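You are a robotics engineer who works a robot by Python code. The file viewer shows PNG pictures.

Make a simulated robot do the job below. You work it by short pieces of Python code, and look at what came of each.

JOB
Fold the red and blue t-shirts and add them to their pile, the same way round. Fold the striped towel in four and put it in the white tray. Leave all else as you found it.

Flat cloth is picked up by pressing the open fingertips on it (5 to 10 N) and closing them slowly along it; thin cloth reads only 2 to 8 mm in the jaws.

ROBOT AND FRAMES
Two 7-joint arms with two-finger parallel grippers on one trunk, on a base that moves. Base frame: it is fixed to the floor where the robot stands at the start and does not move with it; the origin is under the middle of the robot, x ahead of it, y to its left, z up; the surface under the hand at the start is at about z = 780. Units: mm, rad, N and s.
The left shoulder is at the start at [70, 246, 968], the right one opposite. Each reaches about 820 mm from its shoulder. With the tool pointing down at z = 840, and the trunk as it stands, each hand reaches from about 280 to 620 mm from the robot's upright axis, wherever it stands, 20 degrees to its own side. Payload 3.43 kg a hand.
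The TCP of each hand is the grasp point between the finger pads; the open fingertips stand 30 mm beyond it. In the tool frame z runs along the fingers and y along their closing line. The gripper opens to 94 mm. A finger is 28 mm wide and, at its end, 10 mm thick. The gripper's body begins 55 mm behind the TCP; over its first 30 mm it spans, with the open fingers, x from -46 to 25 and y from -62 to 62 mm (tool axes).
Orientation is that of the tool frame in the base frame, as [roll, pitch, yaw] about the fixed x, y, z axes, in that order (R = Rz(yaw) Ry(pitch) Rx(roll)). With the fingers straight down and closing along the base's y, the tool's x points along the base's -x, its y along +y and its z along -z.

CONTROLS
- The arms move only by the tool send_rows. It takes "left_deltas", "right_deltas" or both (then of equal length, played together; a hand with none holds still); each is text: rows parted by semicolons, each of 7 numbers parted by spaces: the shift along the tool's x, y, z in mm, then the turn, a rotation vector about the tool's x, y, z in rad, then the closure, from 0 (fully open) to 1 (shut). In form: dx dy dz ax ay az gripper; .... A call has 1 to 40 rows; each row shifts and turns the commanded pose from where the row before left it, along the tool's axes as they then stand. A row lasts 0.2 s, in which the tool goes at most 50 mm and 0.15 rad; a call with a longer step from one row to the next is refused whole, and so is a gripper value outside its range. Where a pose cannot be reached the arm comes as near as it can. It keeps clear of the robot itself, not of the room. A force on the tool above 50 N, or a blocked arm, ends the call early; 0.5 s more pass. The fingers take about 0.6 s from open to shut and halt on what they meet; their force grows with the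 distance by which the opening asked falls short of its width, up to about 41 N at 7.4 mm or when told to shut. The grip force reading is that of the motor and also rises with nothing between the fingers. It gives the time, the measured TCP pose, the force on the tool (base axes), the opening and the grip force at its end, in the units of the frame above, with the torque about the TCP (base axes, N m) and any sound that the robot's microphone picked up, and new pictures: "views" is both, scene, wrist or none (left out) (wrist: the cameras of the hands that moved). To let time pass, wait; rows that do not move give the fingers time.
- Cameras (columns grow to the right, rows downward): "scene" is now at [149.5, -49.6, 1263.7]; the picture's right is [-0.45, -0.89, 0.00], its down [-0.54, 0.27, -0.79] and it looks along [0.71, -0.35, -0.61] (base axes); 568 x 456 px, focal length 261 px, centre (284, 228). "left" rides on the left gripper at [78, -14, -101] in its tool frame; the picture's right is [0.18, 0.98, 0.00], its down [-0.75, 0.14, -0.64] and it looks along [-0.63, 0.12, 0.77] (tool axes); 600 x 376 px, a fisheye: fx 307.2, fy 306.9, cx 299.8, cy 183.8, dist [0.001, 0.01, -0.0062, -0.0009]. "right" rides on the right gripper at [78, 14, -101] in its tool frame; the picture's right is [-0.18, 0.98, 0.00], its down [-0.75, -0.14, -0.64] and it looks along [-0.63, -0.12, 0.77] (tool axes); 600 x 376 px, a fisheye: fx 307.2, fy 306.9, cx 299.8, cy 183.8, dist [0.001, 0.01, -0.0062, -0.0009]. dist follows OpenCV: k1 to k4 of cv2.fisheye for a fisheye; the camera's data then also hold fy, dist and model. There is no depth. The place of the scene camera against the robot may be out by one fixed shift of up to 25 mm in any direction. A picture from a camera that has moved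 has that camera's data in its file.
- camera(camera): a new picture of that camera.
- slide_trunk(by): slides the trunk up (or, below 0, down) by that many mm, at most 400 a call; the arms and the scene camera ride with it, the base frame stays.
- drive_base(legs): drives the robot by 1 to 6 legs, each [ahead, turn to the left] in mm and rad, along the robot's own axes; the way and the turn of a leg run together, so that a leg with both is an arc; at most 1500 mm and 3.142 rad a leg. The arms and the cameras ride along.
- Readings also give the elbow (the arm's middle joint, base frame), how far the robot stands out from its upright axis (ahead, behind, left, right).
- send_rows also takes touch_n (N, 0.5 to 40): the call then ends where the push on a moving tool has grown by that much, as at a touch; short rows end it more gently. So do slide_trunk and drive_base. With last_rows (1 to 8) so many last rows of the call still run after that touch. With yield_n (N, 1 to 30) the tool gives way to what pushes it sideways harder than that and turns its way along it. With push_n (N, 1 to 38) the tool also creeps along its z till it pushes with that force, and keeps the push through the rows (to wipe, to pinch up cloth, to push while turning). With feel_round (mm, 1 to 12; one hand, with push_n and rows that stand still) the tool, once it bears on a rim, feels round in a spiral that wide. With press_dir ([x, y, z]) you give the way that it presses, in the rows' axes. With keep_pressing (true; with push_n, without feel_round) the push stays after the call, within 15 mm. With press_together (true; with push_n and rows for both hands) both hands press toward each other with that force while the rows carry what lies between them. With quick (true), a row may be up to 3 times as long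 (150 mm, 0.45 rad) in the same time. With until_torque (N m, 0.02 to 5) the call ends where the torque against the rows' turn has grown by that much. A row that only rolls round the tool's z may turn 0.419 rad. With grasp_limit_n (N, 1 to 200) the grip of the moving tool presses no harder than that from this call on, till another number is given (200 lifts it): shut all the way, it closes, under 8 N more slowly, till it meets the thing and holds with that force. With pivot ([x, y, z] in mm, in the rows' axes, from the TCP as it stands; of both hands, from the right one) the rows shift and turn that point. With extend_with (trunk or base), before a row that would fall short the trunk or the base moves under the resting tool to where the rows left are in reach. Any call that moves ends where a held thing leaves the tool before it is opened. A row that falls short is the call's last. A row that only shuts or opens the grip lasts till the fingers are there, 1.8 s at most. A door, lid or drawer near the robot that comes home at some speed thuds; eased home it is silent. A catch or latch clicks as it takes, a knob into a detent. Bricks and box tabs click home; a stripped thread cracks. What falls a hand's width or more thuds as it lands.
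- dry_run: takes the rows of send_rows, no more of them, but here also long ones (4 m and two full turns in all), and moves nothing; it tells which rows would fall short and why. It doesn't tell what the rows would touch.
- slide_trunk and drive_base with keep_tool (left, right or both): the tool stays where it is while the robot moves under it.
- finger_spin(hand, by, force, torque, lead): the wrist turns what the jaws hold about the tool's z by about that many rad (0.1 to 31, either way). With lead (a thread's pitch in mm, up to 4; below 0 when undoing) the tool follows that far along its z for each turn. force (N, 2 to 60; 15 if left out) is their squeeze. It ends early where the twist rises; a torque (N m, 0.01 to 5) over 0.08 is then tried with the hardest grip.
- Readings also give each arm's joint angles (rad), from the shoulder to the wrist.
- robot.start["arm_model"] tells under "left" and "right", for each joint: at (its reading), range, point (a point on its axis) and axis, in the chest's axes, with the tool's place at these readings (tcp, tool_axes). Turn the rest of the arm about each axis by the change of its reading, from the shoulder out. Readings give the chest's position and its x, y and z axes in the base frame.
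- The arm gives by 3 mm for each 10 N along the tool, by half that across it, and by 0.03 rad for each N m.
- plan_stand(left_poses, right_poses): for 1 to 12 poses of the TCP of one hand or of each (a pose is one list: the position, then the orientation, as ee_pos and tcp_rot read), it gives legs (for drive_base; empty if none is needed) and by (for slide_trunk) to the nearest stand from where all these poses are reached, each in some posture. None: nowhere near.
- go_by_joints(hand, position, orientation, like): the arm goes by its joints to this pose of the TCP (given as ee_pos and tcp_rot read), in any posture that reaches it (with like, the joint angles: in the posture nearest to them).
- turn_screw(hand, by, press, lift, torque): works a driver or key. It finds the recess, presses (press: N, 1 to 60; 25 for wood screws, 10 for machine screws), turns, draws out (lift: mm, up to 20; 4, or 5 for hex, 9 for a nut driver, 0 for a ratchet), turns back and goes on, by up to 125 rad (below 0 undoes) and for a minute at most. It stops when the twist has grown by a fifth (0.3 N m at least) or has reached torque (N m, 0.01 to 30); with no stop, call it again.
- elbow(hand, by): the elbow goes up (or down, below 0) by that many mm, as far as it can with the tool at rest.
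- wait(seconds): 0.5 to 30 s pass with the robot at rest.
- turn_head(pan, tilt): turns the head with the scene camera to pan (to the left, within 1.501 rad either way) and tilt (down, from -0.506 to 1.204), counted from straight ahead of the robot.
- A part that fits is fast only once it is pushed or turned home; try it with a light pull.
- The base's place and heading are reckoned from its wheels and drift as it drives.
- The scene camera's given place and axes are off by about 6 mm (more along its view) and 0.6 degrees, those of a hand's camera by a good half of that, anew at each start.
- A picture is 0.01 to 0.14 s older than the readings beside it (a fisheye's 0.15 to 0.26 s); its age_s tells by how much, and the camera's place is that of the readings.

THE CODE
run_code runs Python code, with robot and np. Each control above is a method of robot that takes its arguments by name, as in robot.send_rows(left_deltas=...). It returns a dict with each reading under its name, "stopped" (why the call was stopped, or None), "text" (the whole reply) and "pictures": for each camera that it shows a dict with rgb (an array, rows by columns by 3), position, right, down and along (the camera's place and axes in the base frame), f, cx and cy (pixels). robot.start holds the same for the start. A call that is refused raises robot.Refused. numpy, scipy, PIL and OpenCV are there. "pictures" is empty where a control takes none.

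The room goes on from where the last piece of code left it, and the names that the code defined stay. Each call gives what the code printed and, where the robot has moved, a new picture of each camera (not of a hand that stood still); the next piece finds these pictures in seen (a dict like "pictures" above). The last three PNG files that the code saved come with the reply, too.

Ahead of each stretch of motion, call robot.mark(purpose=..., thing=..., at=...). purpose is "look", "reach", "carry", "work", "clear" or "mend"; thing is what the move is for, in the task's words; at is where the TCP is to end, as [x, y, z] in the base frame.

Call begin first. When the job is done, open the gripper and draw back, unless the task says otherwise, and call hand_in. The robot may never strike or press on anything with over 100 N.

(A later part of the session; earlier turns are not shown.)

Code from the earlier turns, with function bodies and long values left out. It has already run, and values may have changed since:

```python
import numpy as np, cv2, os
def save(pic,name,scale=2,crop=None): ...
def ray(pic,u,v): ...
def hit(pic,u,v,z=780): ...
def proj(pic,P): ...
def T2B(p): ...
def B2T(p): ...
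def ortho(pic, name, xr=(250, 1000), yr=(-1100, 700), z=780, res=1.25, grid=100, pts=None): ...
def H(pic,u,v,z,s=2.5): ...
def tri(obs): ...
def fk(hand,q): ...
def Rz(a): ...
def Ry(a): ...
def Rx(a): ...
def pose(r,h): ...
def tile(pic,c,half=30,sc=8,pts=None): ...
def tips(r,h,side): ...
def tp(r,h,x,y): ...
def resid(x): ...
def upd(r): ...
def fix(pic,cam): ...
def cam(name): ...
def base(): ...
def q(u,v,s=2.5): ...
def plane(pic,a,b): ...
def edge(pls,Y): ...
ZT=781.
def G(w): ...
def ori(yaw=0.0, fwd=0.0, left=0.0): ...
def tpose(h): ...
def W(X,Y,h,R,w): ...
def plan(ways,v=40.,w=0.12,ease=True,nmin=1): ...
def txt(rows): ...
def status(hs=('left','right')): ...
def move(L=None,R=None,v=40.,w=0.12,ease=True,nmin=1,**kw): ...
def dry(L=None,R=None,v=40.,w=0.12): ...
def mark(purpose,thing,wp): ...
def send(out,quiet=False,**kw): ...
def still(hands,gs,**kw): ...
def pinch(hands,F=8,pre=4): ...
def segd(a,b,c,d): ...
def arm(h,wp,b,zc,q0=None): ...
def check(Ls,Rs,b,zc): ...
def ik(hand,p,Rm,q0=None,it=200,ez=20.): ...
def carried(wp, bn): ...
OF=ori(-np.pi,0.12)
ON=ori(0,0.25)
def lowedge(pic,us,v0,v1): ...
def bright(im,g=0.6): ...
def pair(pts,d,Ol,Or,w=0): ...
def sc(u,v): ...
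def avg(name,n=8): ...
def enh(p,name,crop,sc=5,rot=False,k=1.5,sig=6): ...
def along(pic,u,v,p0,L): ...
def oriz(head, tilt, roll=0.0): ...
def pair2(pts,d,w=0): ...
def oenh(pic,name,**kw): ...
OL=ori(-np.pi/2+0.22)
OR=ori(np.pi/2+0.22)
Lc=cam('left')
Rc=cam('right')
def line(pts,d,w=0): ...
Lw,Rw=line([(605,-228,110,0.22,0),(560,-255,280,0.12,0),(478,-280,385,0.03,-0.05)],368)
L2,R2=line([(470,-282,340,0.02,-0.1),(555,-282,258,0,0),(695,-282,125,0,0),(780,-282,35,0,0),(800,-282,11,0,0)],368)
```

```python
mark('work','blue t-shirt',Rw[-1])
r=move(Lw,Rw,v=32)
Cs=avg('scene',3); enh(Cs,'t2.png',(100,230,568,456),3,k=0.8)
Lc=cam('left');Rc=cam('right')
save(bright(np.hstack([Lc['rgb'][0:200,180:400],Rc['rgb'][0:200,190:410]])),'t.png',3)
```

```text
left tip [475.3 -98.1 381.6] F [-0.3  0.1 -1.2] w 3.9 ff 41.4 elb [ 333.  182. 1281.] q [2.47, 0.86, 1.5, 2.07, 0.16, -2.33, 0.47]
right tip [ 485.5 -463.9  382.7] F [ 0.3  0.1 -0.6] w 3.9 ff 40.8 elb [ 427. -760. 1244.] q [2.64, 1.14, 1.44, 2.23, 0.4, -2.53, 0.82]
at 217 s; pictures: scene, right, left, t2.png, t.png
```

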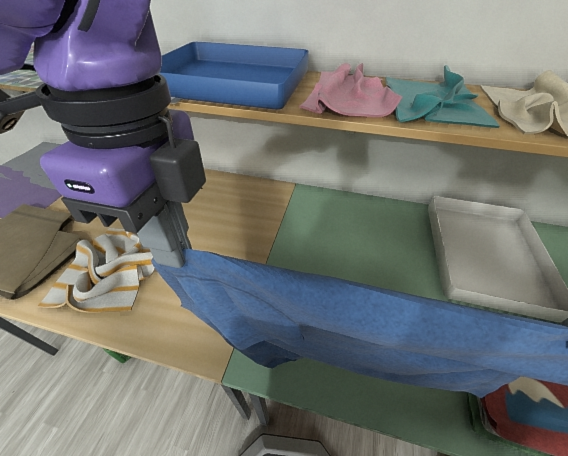

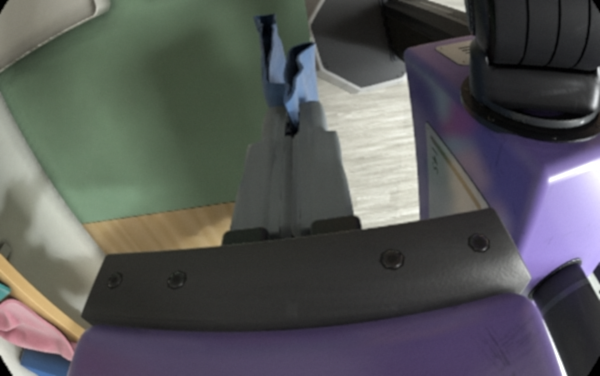

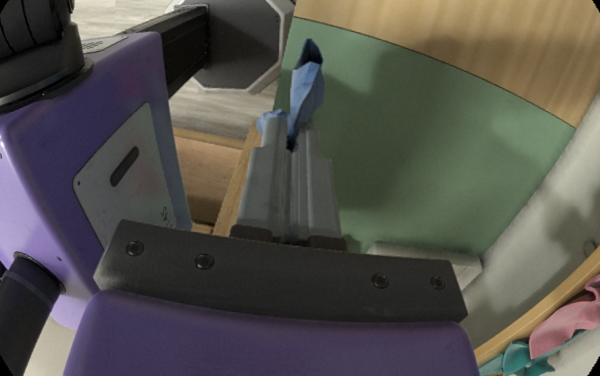

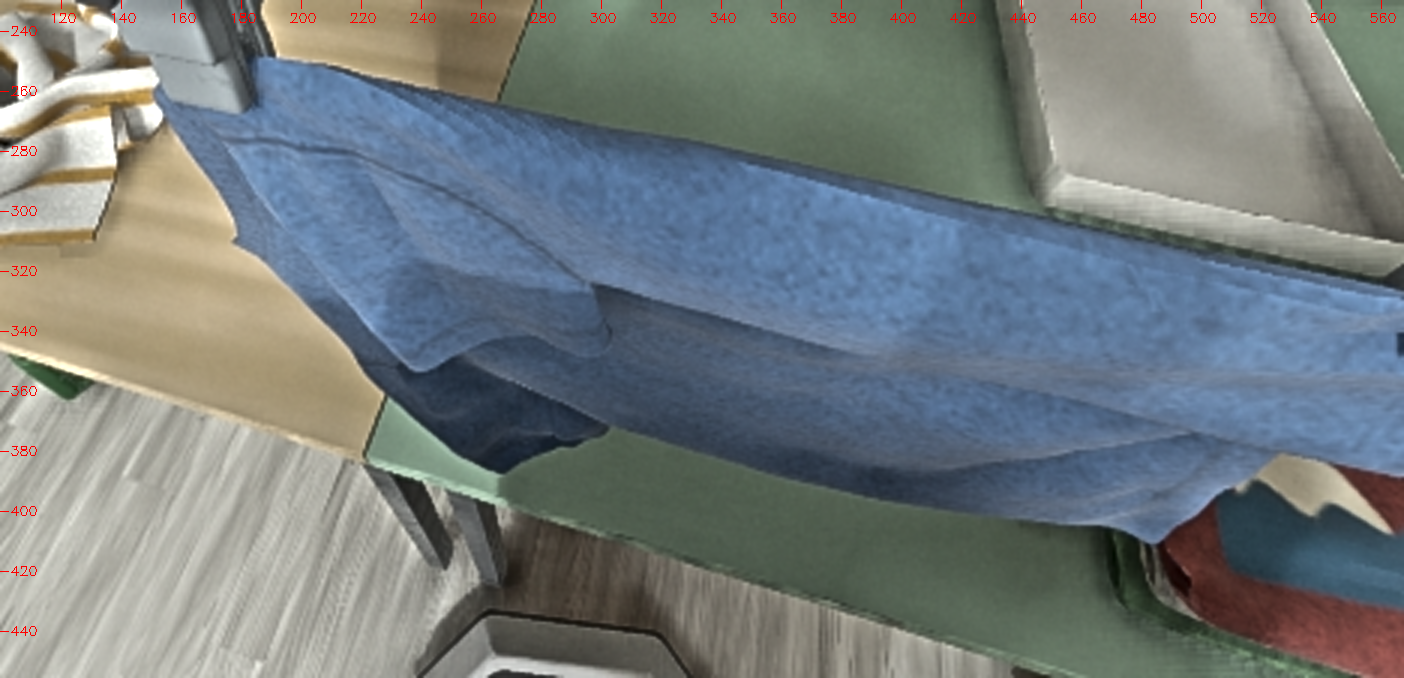

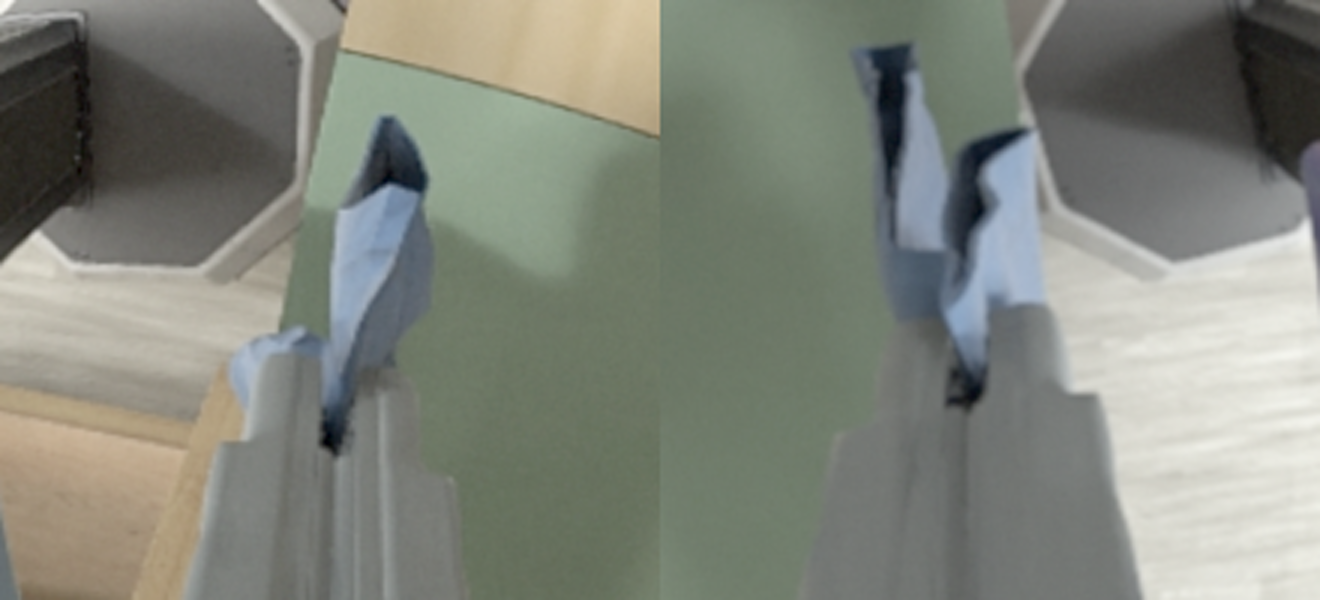

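```python
L2,R2=line([(474,-282,342,0.02,-0.1),(560,-282,260,0,0),(697,-282,128,0,0),(782,-282,35,0,0),(802,-282,11,0,0)],373)
mark('work','blue t-shirt',R2[-1])
r=move(L2,R2,v=28)
Cs=avg('scene',5); oenh(Cs,'o0.png',xr=(420,900),yr=(-560,0),res=.5,z=ZT+5,grid=50);
```

```text
left tip [801.7 -97.4  11.1] F [-0.8 -0.2 -0.2] w 3.9 ff 41.1 elb [ 507.   52. 1071.] q [1.42, 0.26, 1.5, 0.96, -1.12, -1.68, -0.51]
right tip [ 801.9 -469.4   10.7] F [-0.8  0.1  0.5] w 3.9 ff 41.4 elb [ 557. -681. 1099.] q [1.52, 0.83, 1.35, 1.47, -1.11, -1.56, -0.31]
at 222 s; pictures: scene, right, left, o0.png
```

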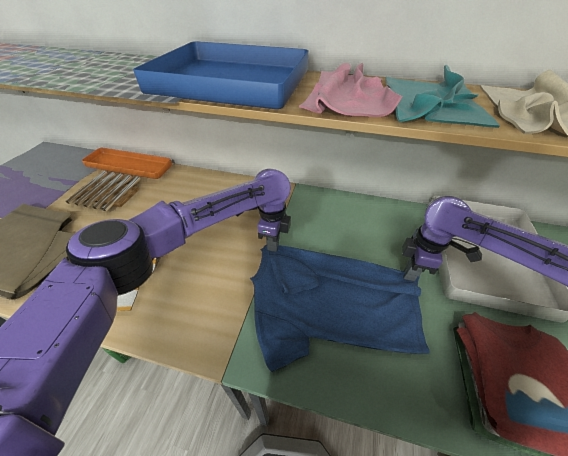

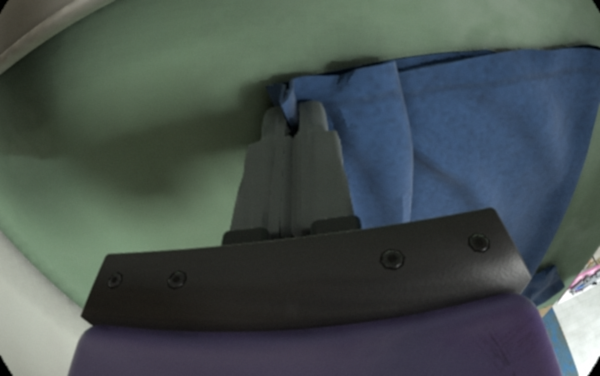

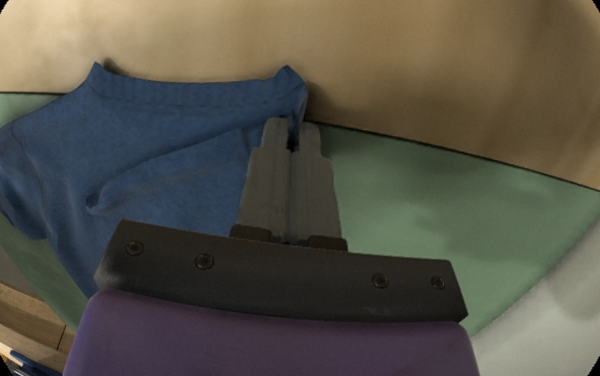

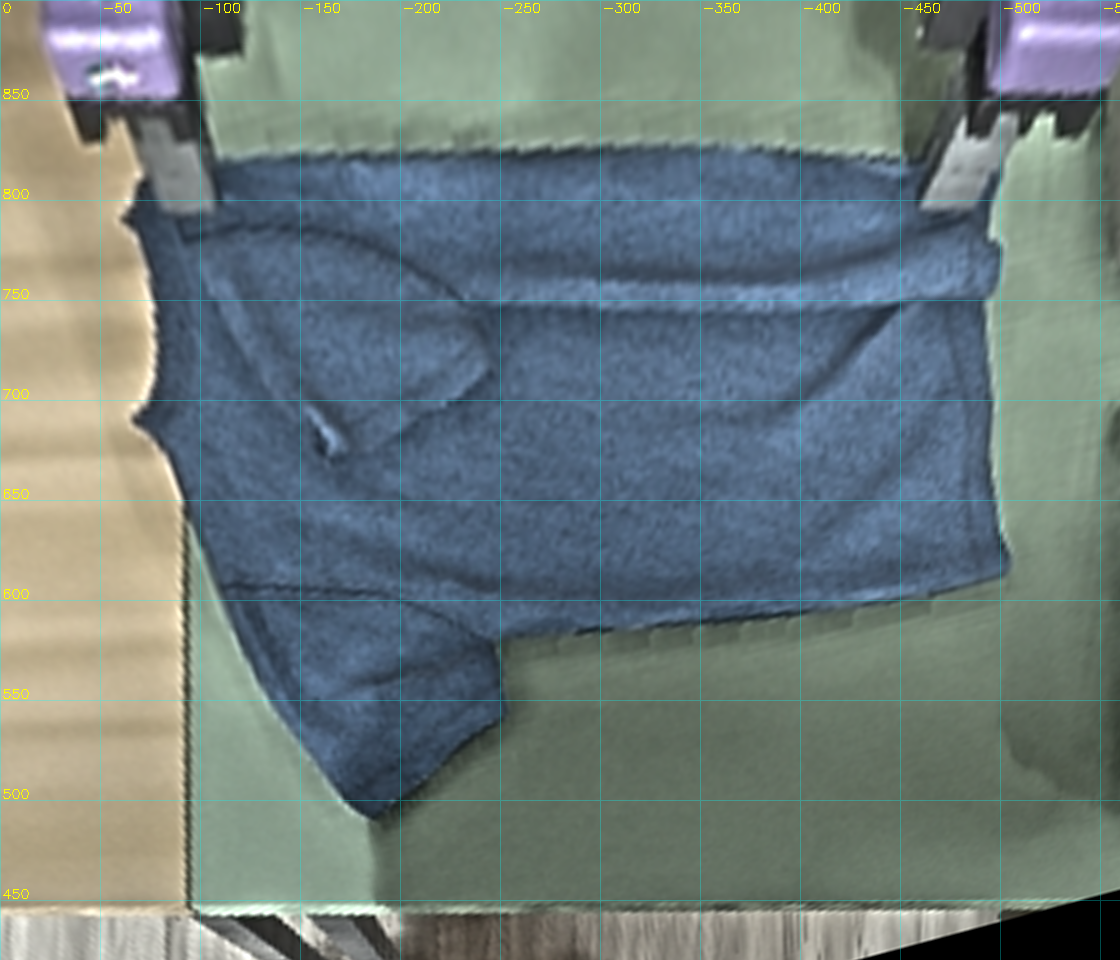

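```python
OL=ori(-np.pi/2); OR=ori(np.pi/2)
mark('clear','blue t-shirt',W(805,-469,50,OR,26))
still(['left','right'],[G(12),G(24)],quiet=True)
Lw=[W(807,-97,50,OL,26),W(735,-120,75,OL,28),W(555,-180,60,OL,30),W(511,-188,28,OL,30)]
Rw=[W(807,-469,50,OR,26),W(770,-474,68,OR,26),W(660,-486,55,OR,26),W(625,-486,28,OR,26)]
dry(Lw,Rw)
mark('reach','blue t-shirt',Rw[-1])
r=move(Lw,Rw,v=38)
Lc=avg('left',3); Rc=avg('right',3); Cs=avg('scene',4)
oenh(Lc,'o1.png',xr=(450,850),yr=(-300,0),res=.5,z=ZT+3,grid=50,pts=[(511,-188)]);
oenh(Rc,'o2.png',xr=(500,900),yr=(-580,-280),res=.5,z=ZT+3,grid=50,pts=[(625,-486)]);
enh(Rc,'t.png',(0,30,440,260),3,k=1.2)
```

```text
12 every row is in reach
left tip [ 510.3 -188.    28. ] F [ 0.1  0.3 -0.9] w 29.9 ff 0.0 elb [ 466.  137. 1100.] q [1.52, 0.58, 1.31, 2.24, -1.29, -1.65, 0.45]
right tip [ 624.7 -486.2   27.4] F [ 0.8  0.2 -0.3] w 26.9 ff 0.0 elb [ 466. -771. 1111.] q [1.57, 1.27, 1.27, 2.25, -1.29, -1.6, 0.06]
at 226 s; pictures: scene, right, left, o1.png, o2.png, t.png
```

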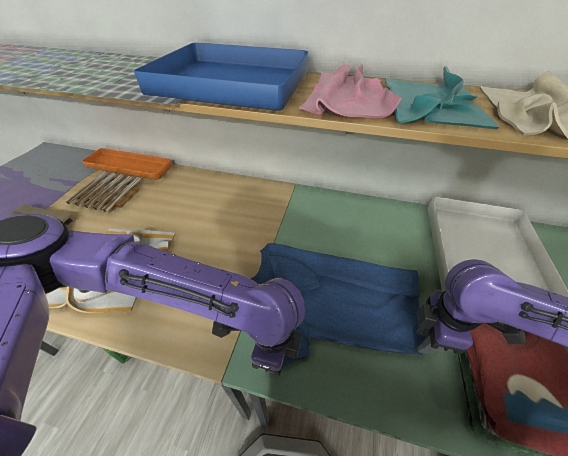

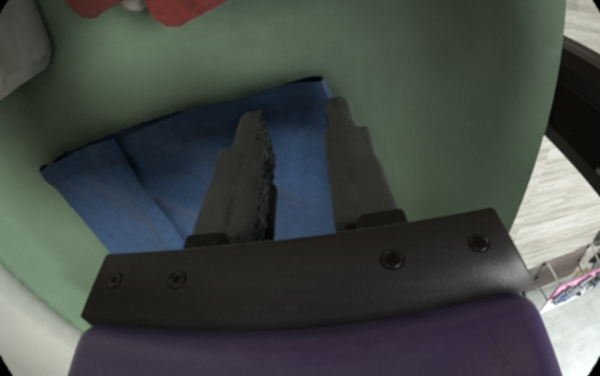

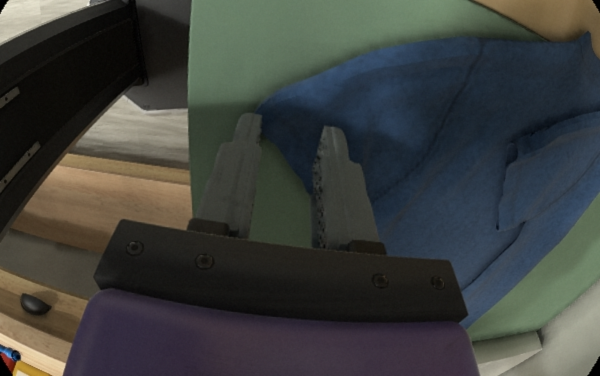

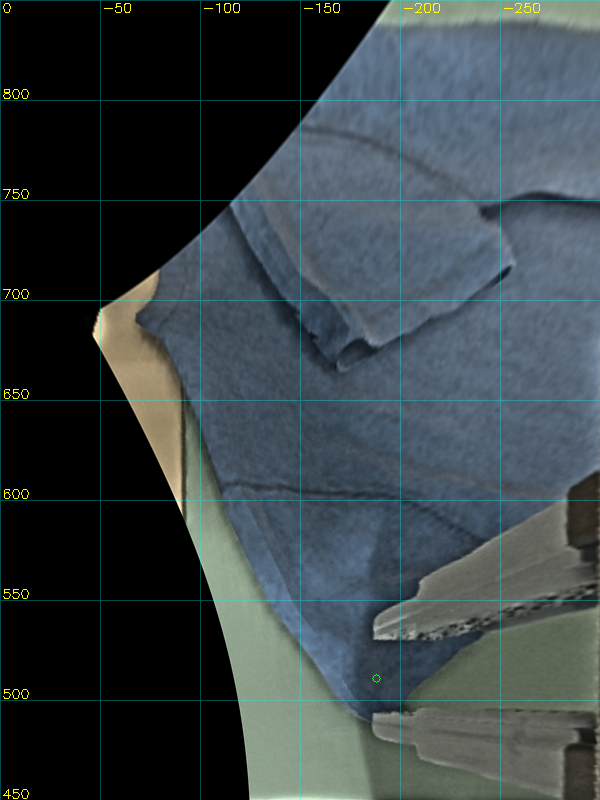

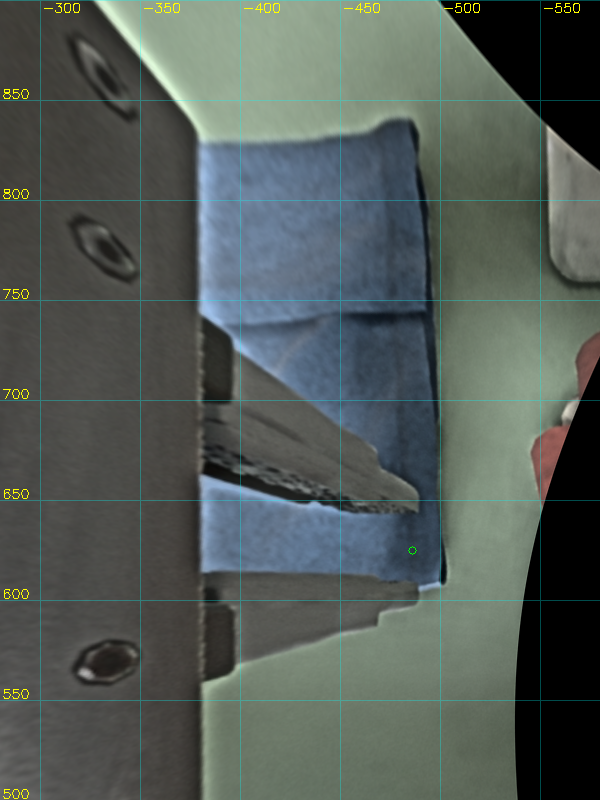

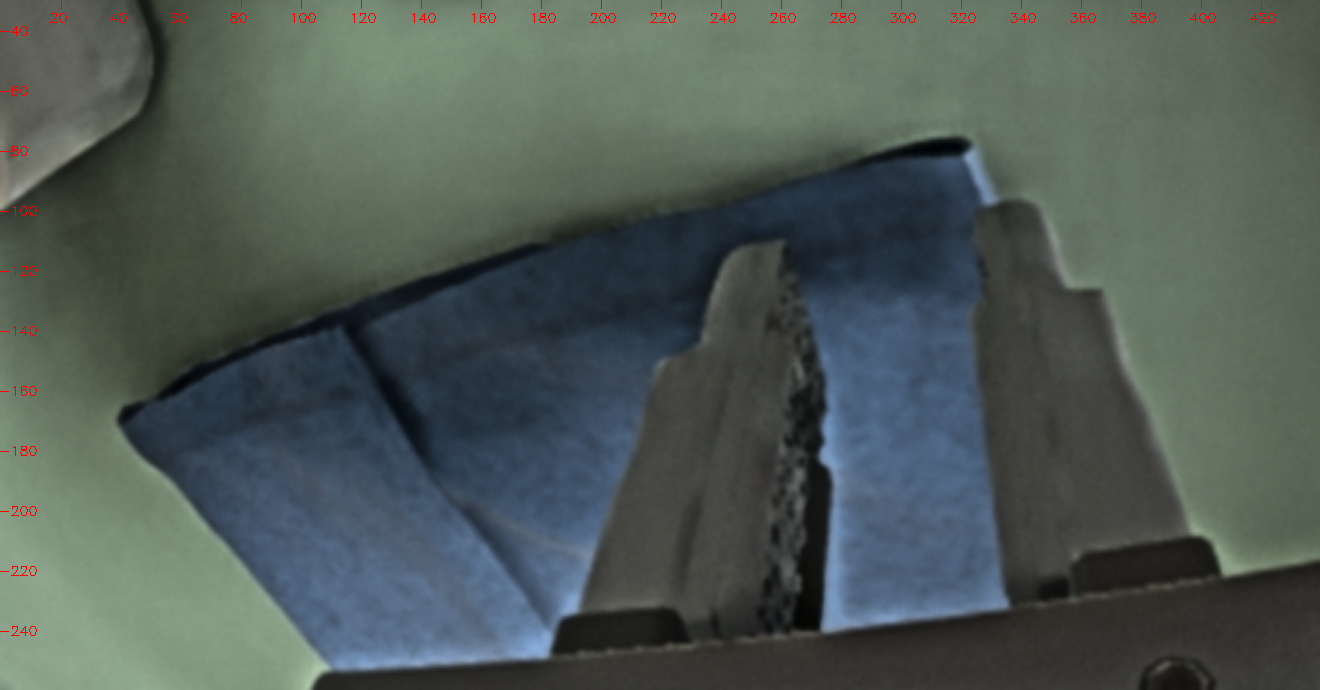

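```python
Lw=[W(505,-186,7,OL,25)]; Rw=[W(621,-484,7,OR,25)]
mark('reach','blue t-shirt',Rw[-1])
move(Lw,Rw,v=12,ease=False,quiet=True)
r=pinch(['left','right'],pre=4)
Lc=avg('left',2); Rc=avg('right',2); Cs=avg('scene',3)
oenh(Lc,'o1.png',xr=(450,850),yr=(-300,0),res=.5,z=ZT+3,grid=50);
oenh(Rc,'o2.png',xr=(500,900),yr=(-580,-280),res=.5,z=ZT+3,grid=50);
oenh(Cs,'o0.png',xr=(420,900),yr=(-560,0),res=.6,z=ZT+5,grid=50);
```

```text
left tip [ 505.4 -185.8    1.6] F [-0.2  0.8  8.4] w 2.1 ff 40.7 elb [ 465.  138. 1087.] q [1.48, 0.58, 1.26, 2.23, -1.39, -1.59, 0.43]
right tip [ 620.7 -483.5    1.2] F [ 0.8 -0.4  8.4] w 0.0 ff 22.2 elb [ 472. -767. 1104.] q [1.52, 1.24, 1.23, 2.22, -1.38, -1.52, 0.05]
at 229 s; pictures: scene, right, left, o1.png, o2.png, o0.png
```

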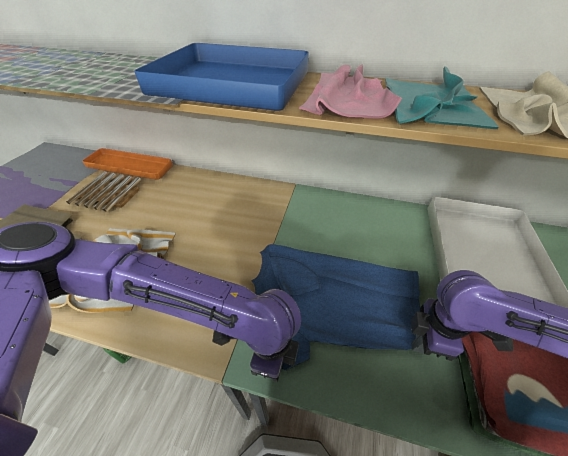

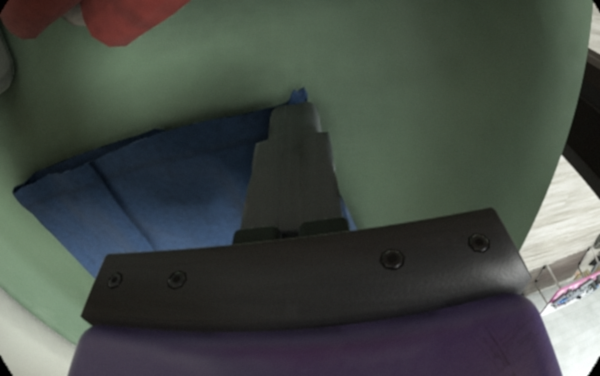

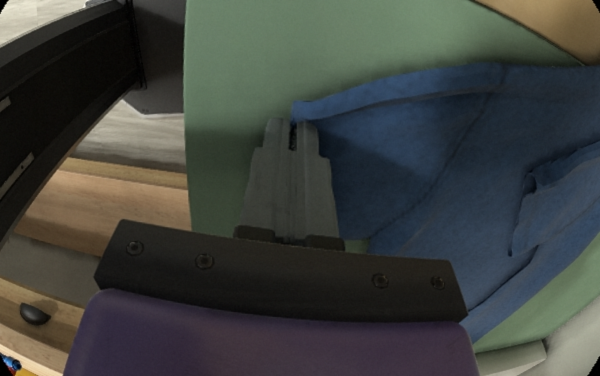

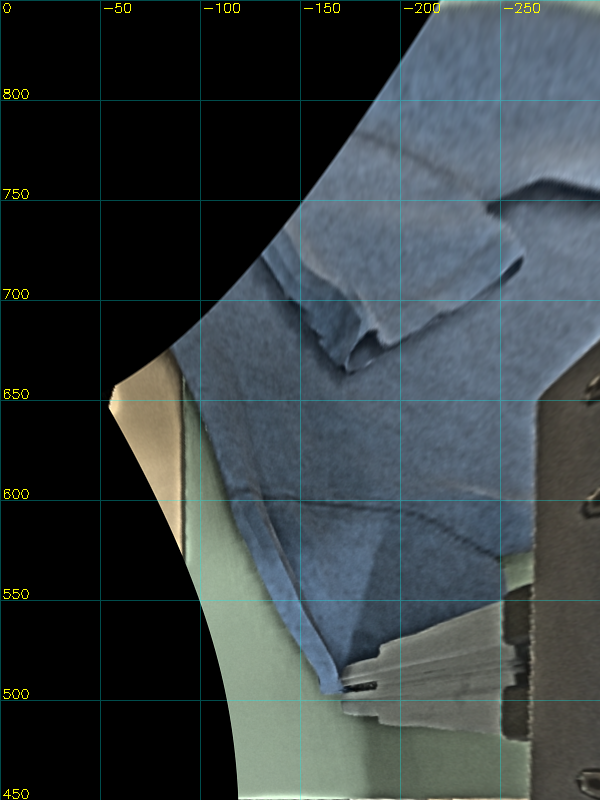

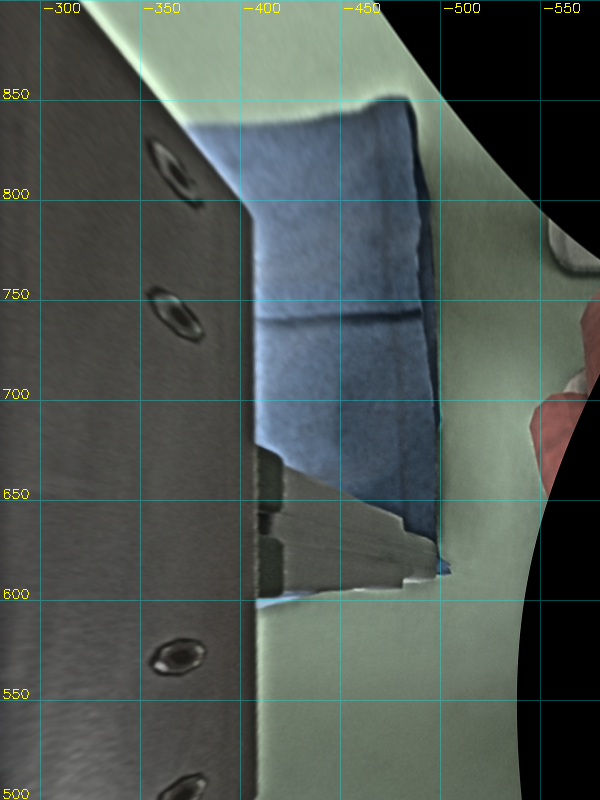

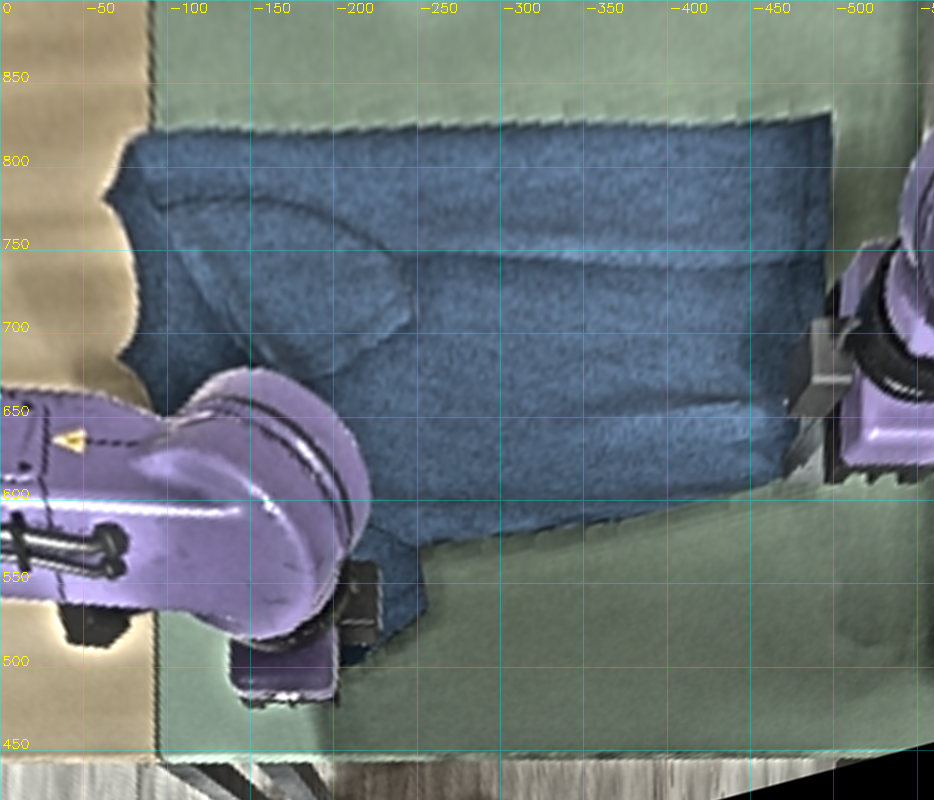

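```python
mark('mend','blue t-shirt',W(629,-481,7,OR,38))
move(R=[W(623,-483,16,OR,6),W(629,-481,20,OR,38)],v=10,ease=False)
Rc=avg('right',2); oenh(Rc,'o2.png',xr=(560,760),yr=(-560,-360),res=.3,z=ZT+3,grid=25,pts=[(629,-481)]);
```

```text
right tip [ 628.6 -481.3   17.1] F [-0.2  0.4 -0.2] w 38.0 ff 0.1 elb [ 475. -765. 1110.] q [1.57, 1.24, 1.25, 2.21, -1.3, -1.56, 0.05]
at 230 s; pictures: scene, right, o2.png
```

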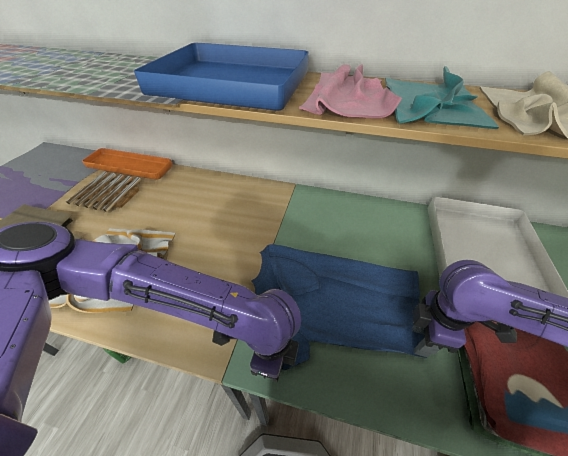

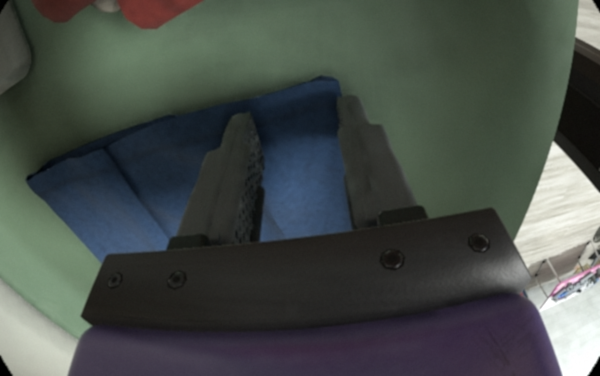

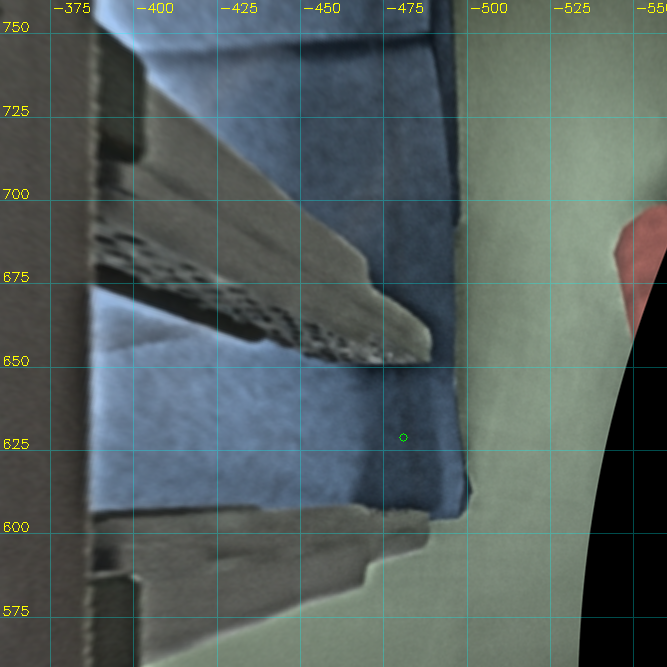

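```python
move(R=[W(628,-480,7,OR,38)],v=10,ease=False,quiet=True)
r=pinch(['right'],pre=4,F=9); status(['left'])
```

```text
right tip [ 628.6 -479.7    1.1] F [ 0.3 -1.   9.1] w 3.5 ff 41.2 elb [ 480. -762. 1106.] q [1.54, 1.21, 1.22, 2.19, -1.37, -1.52, 0.05]
left tip [ 505.4 -185.9    1.7] F [0.2 0.5 7.6] w 2.1 ff 41.5 elb [ 465.  136. 1087.] q [1.48, 0.58, 1.26, 2.23, -1.38, -1.6, 0.44]
at 234 s; pictures: scene, right
```

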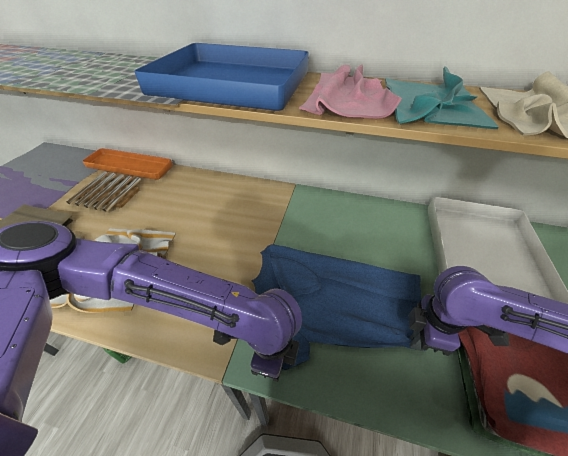

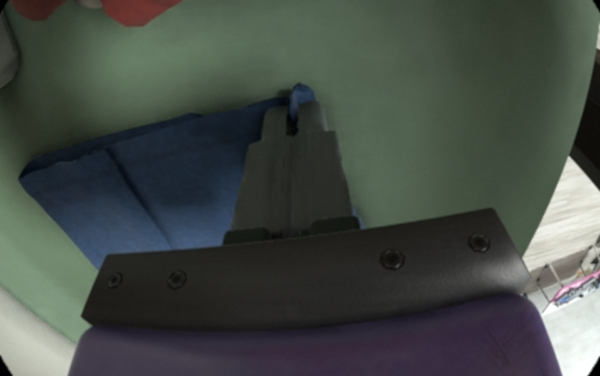

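```python
Lw=[W(543,-186,72,OL,0),W(642,-185,124,ori(-np.pi/2,-0.08),0),W(735,-184,78,ori(-np.pi/2,-0.16),0),W(775,-183,16,ori(-np.pi/2,-0.2),0)]
Rw=[W(634,-480,18,ori(np.pi/2,-0.05),0),W(654,-481,31,ori(np.pi/2,-0.2),0),W(673,-482,25,ori(np.pi/2,-0.4),0),W(684,-483,13,ori(np.pi/2,-0.55),0)]
dry(Lw,Rw,v=24)
mark('work','blue t-shirt',Lw[-1])
r=move(Lw,Rw,v=24)
Cs=avg('scene',4); oenh(Cs,'o0.png',xr=(560,900),yr=(-560,0),res=.5,z=ZT+6,grid=50);
```

```text
18 every row is in reach
left tip [ 774.5 -181.8   12.1] F [0.  0.4 0. ] w 1.8 ff 40.6 elb [ 521.  -39. 1074.] q [1.43, -0.06, 1.42, 0.63, -0.84, -1.88, -0.44]
right tip [ 683.6 -483.4    9.6] F [-0.7 -0.2  2. ] w 3.5 ff 41.2 elb [ 558. -680. 1104.] q [1.55, 0.82, 1.2, 1.45, -0.53, -1.94, -0.23]
at 238 s; pictures: scene, right, left, o0.png
```

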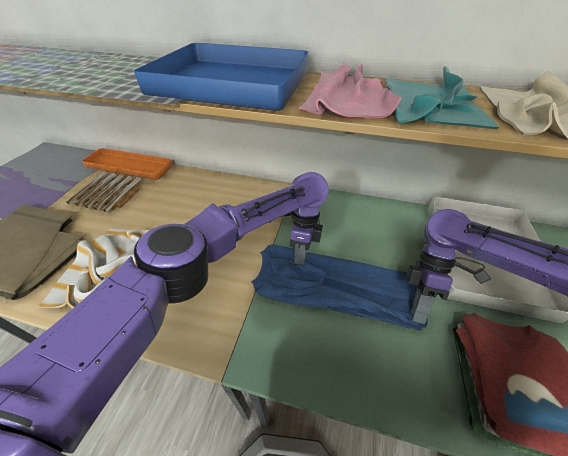

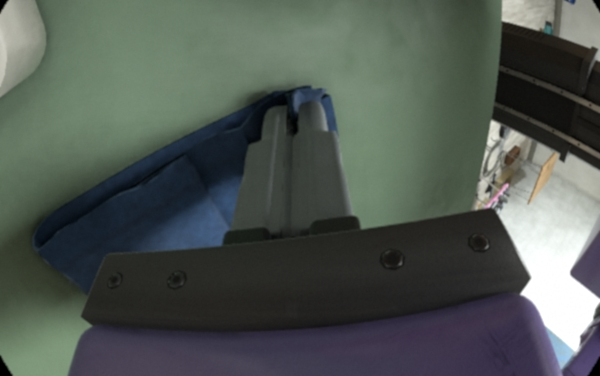

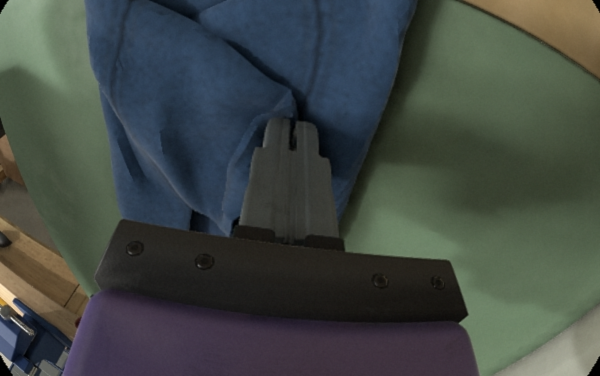

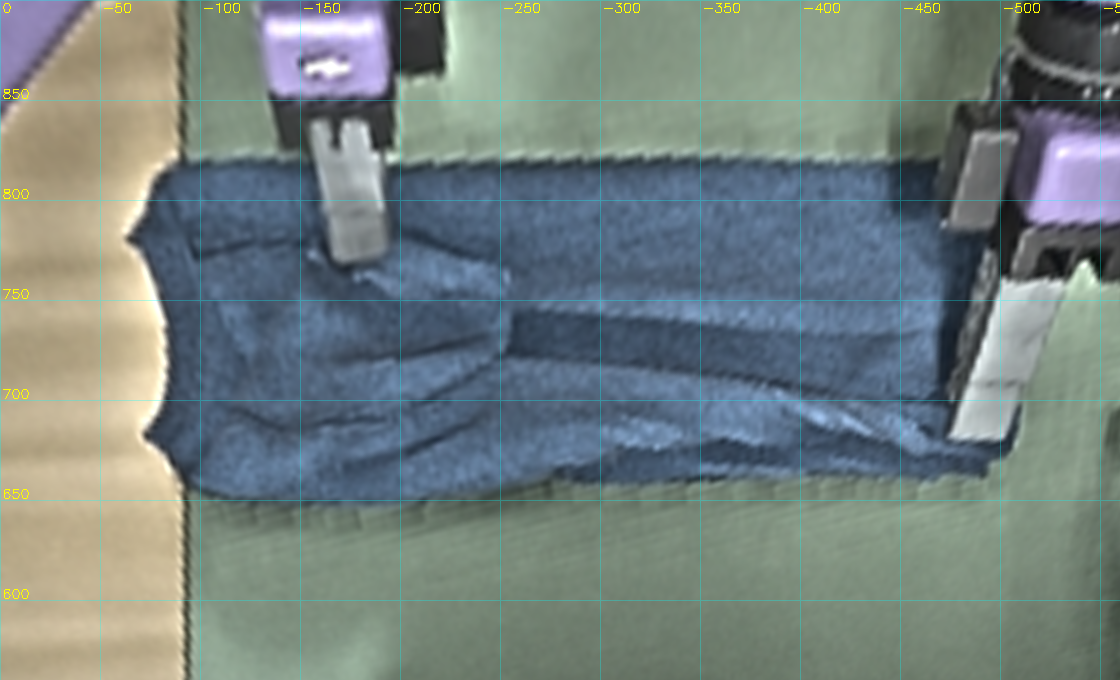

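```python
Lw=[W(786,-183,24,ori(-np.pi/2,-0.12),20),W(806,-183,34,ori(-np.pi/2,0.0),22),W(790,-150,85,ori(-np.pi/2-0.3,0.05),30)]
Rw=[W(694,-483,22,ori(np.pi/2,-0.5),20),W(716,-483,28,ori(np.pi/2,-0.4),22),W(700,-455,95,ori(np.pi/2-0.3,-0.1),30)]
dry(Lw,Rw,v=20)
mark('clear','blue t-shirt',Lw[-1])
still(['left','right'],[G(18)],quiet=True)
r=move(Lw,Rw,v=20)
Cs=avg('scene',5); oenh(Cs,'o0.png',xr=(560,900),yr=(-560,0),res=.5,z=ZT+6,grid=50);
Rc=avg('right',3); enh(Rc,'t.png',(100,0,480,250),3.5,k=1.2)
```

```text
8 every row is in reach
left tip [ 790.8 -150.    85. ] F [ 0.3  0.1 -0.5] w 30.8 ff 0.1 elb [ 512.   49. 1116.] q [1.57, 0.24, 1.47, 1.14, -1.03, -1.74, -0.6]
right tip [ 700.5 -455.9   92.5] F [ 0.3 -0.4 -0.7] w 30.8 ff 0.1 elb [ 526. -721. 1148.] q [1.78, 1.0, 1.25, 1.88, -0.88, -1.75, 0.28]
at 241 s; pictures: scene, right, left, o0.png, t.png
```

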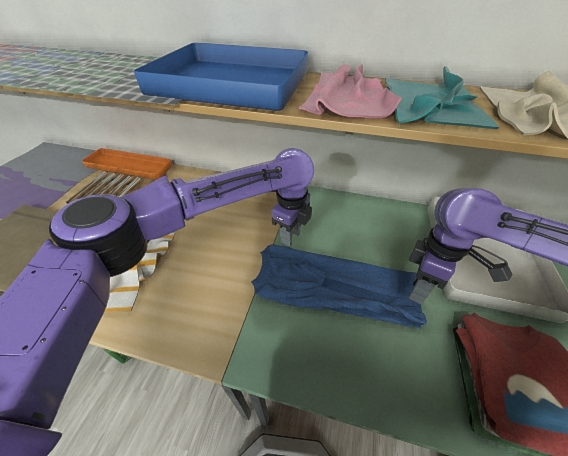

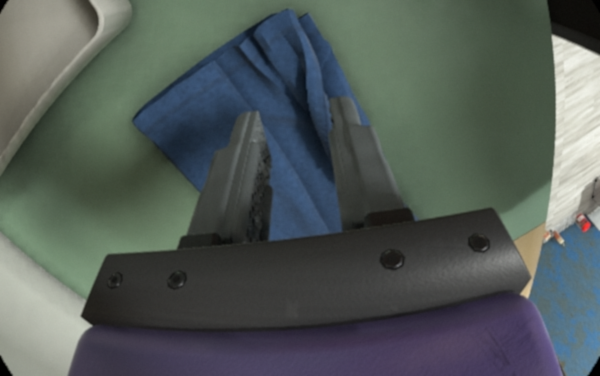

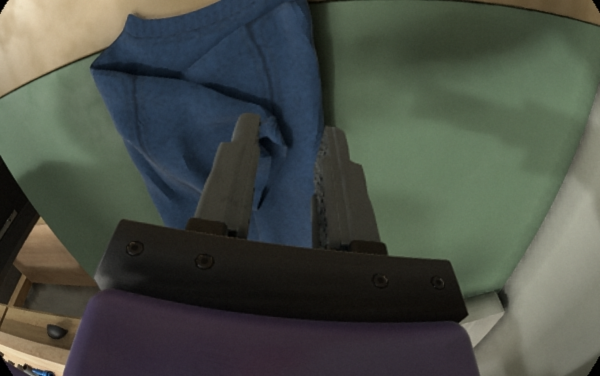

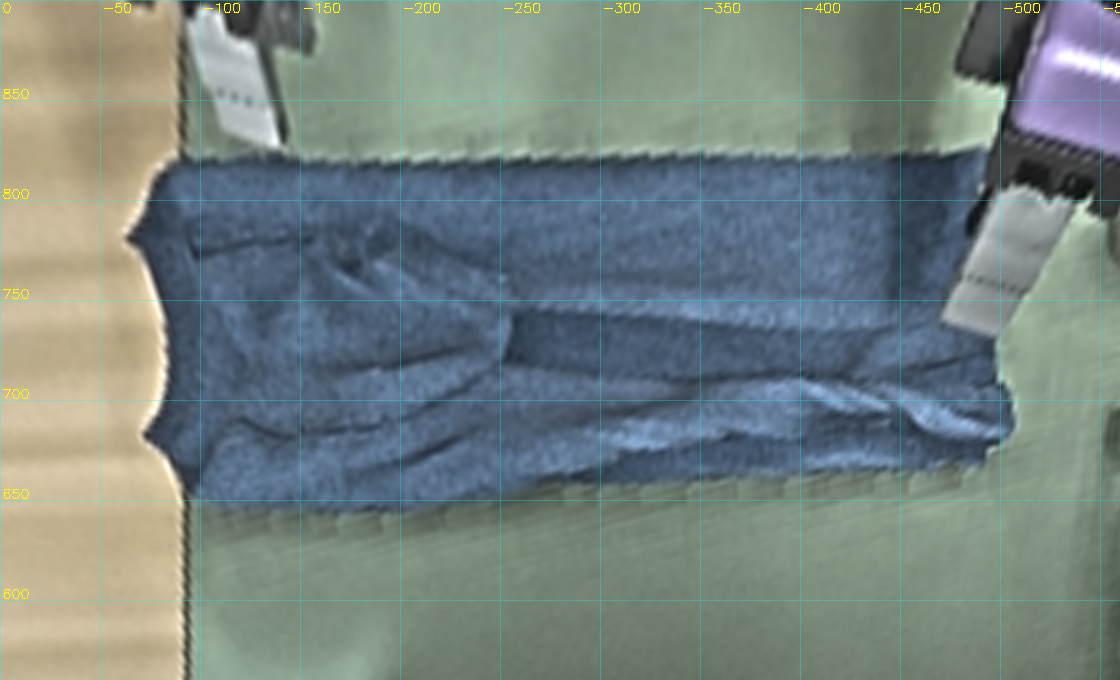

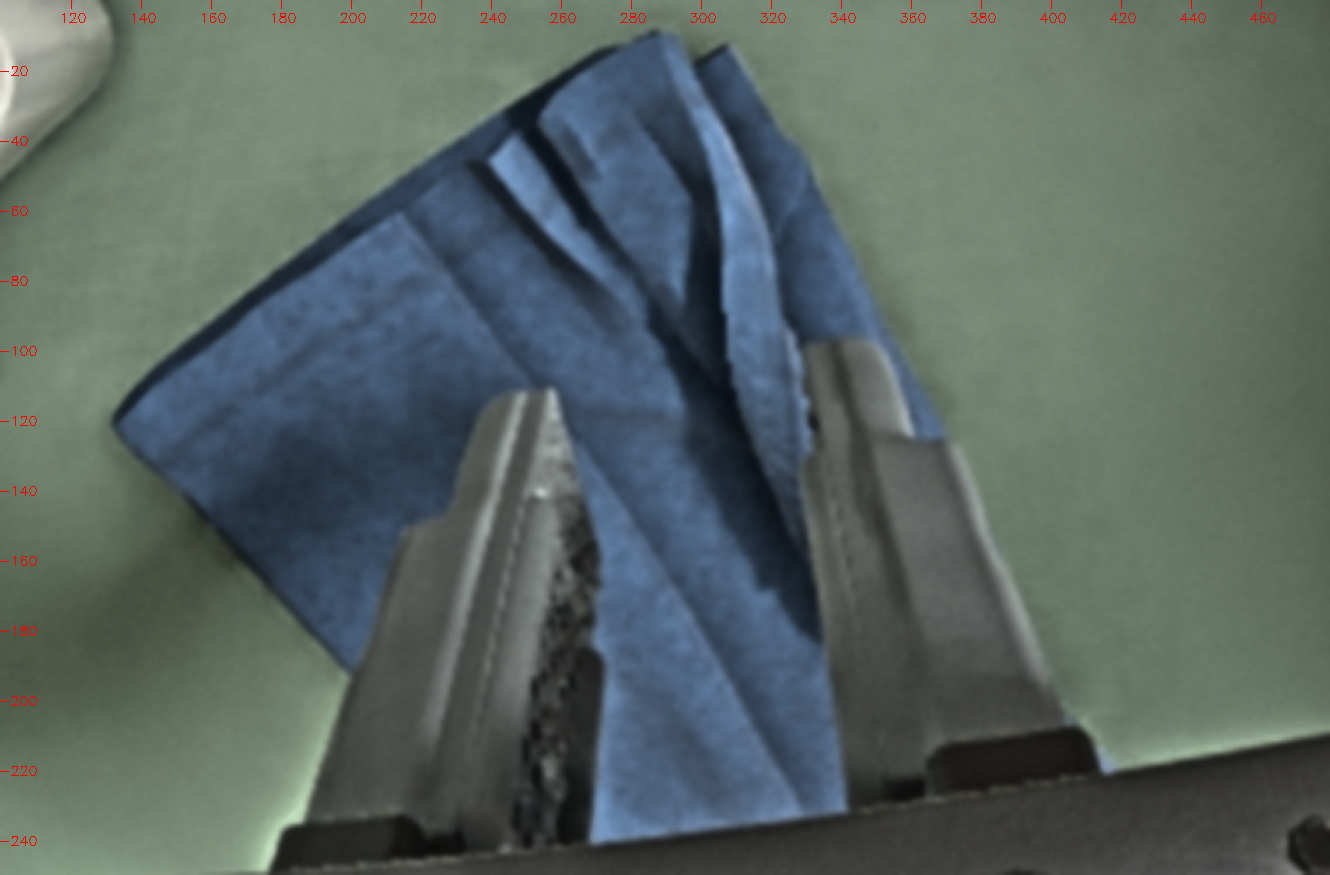

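```python
b=base(); bn=(b[0],b[1],-0.42)
Lw=[carried(W(803,-480,58,OF,34),bn)]; Rw=[carried(W(683,-480,58,ON,34),bn)]
print(Lw[0][0],Rw[0][0]); dry(Lw,Rw); check(Lw,Rw,b,1118)
```

```text
[ 809.7 -125.   839. ] [ 708.9 -190.1  839. ]
9 every row is in reach
err 0 0 gap 32 (2, 2) vise 120 j4 1.09 1.64 j7 -1.42 1.36 elb [ 516.   41. 1138.] [ 602. -538. 1138.]
at 241 s; pictures: scene
```

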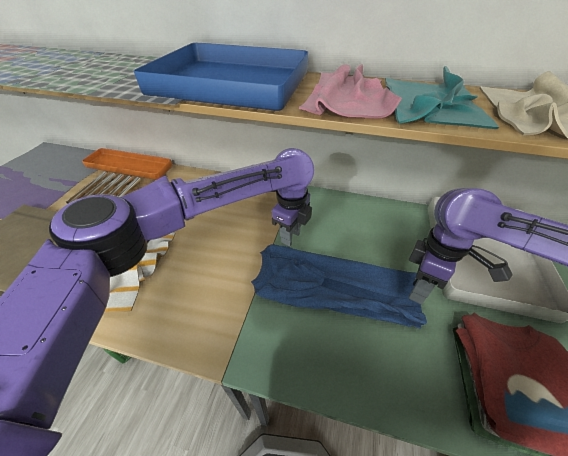

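```python
mark('reach','blue t-shirt',W(683,-480,58,ON,34))
move(Lw,Rw,v=34,w=0.14)
b=base(); r=upd(robot.drive_base(legs=[[0,float(bn[2]-b[2])]])); print(r['stopped'],base().round(3).tolist()); status()
Lc=avg('left',3); Rc=avg('right',3); Cs=avg('scene',3)
oenh(Lc,'o1.png',xr=(600,900),yr=(-650,-250),res=.5,z=ZT+6,grid=50);
oenh(Rc,'o2.png',xr=(600,900),yr=(-650,-250),res=.5,z=ZT+6,grid=50);
oenh(Cs,'o0.png',xr=(420,900),yr=(-800,0),res=.7,z=ZT+6,grid=50);
```

```text
left tip [ 809.2 -125.1   57.6] F [-0.5 -0.1 -0.6] w 33.8 ff 0.0 elb [ 511.   49. 1092.] q [1.48, 0.25, 1.53, 1.09, -1.21, -1.72, -1.34]
right tip [ 708.6 -189.5   59.1] F [-0.   0.1 -0.3] w 33.8 ff 0.1 elb [ 601. -533. 1156.] q [1.73, 0.29, 1.21, 1.65, -1.3, -1.3, 1.34]
None [204.152, -289.285, -0.42]
left tip [ 802.3 -483.6   57. ] F [-0.1  0.  -0.6] w 33.8 ff 0.2 elb [ 647. -175. 1092.] q [1.48, 0.24, 1.52, 1.08, -1.21, -1.72, -1.34]
right tip [ 682.6 -481.6   58.8] F [ 0.2 -0.4 -0.3] w 33.8 ff 0.1 elb [ 405. -712. 1156.] q [1.73, 0.29, 1.21, 1.65, -1.3, -1.29, 1.35]
at 246 s; pictures: scene, right, left, o1.png, o2.png, o0.png
```

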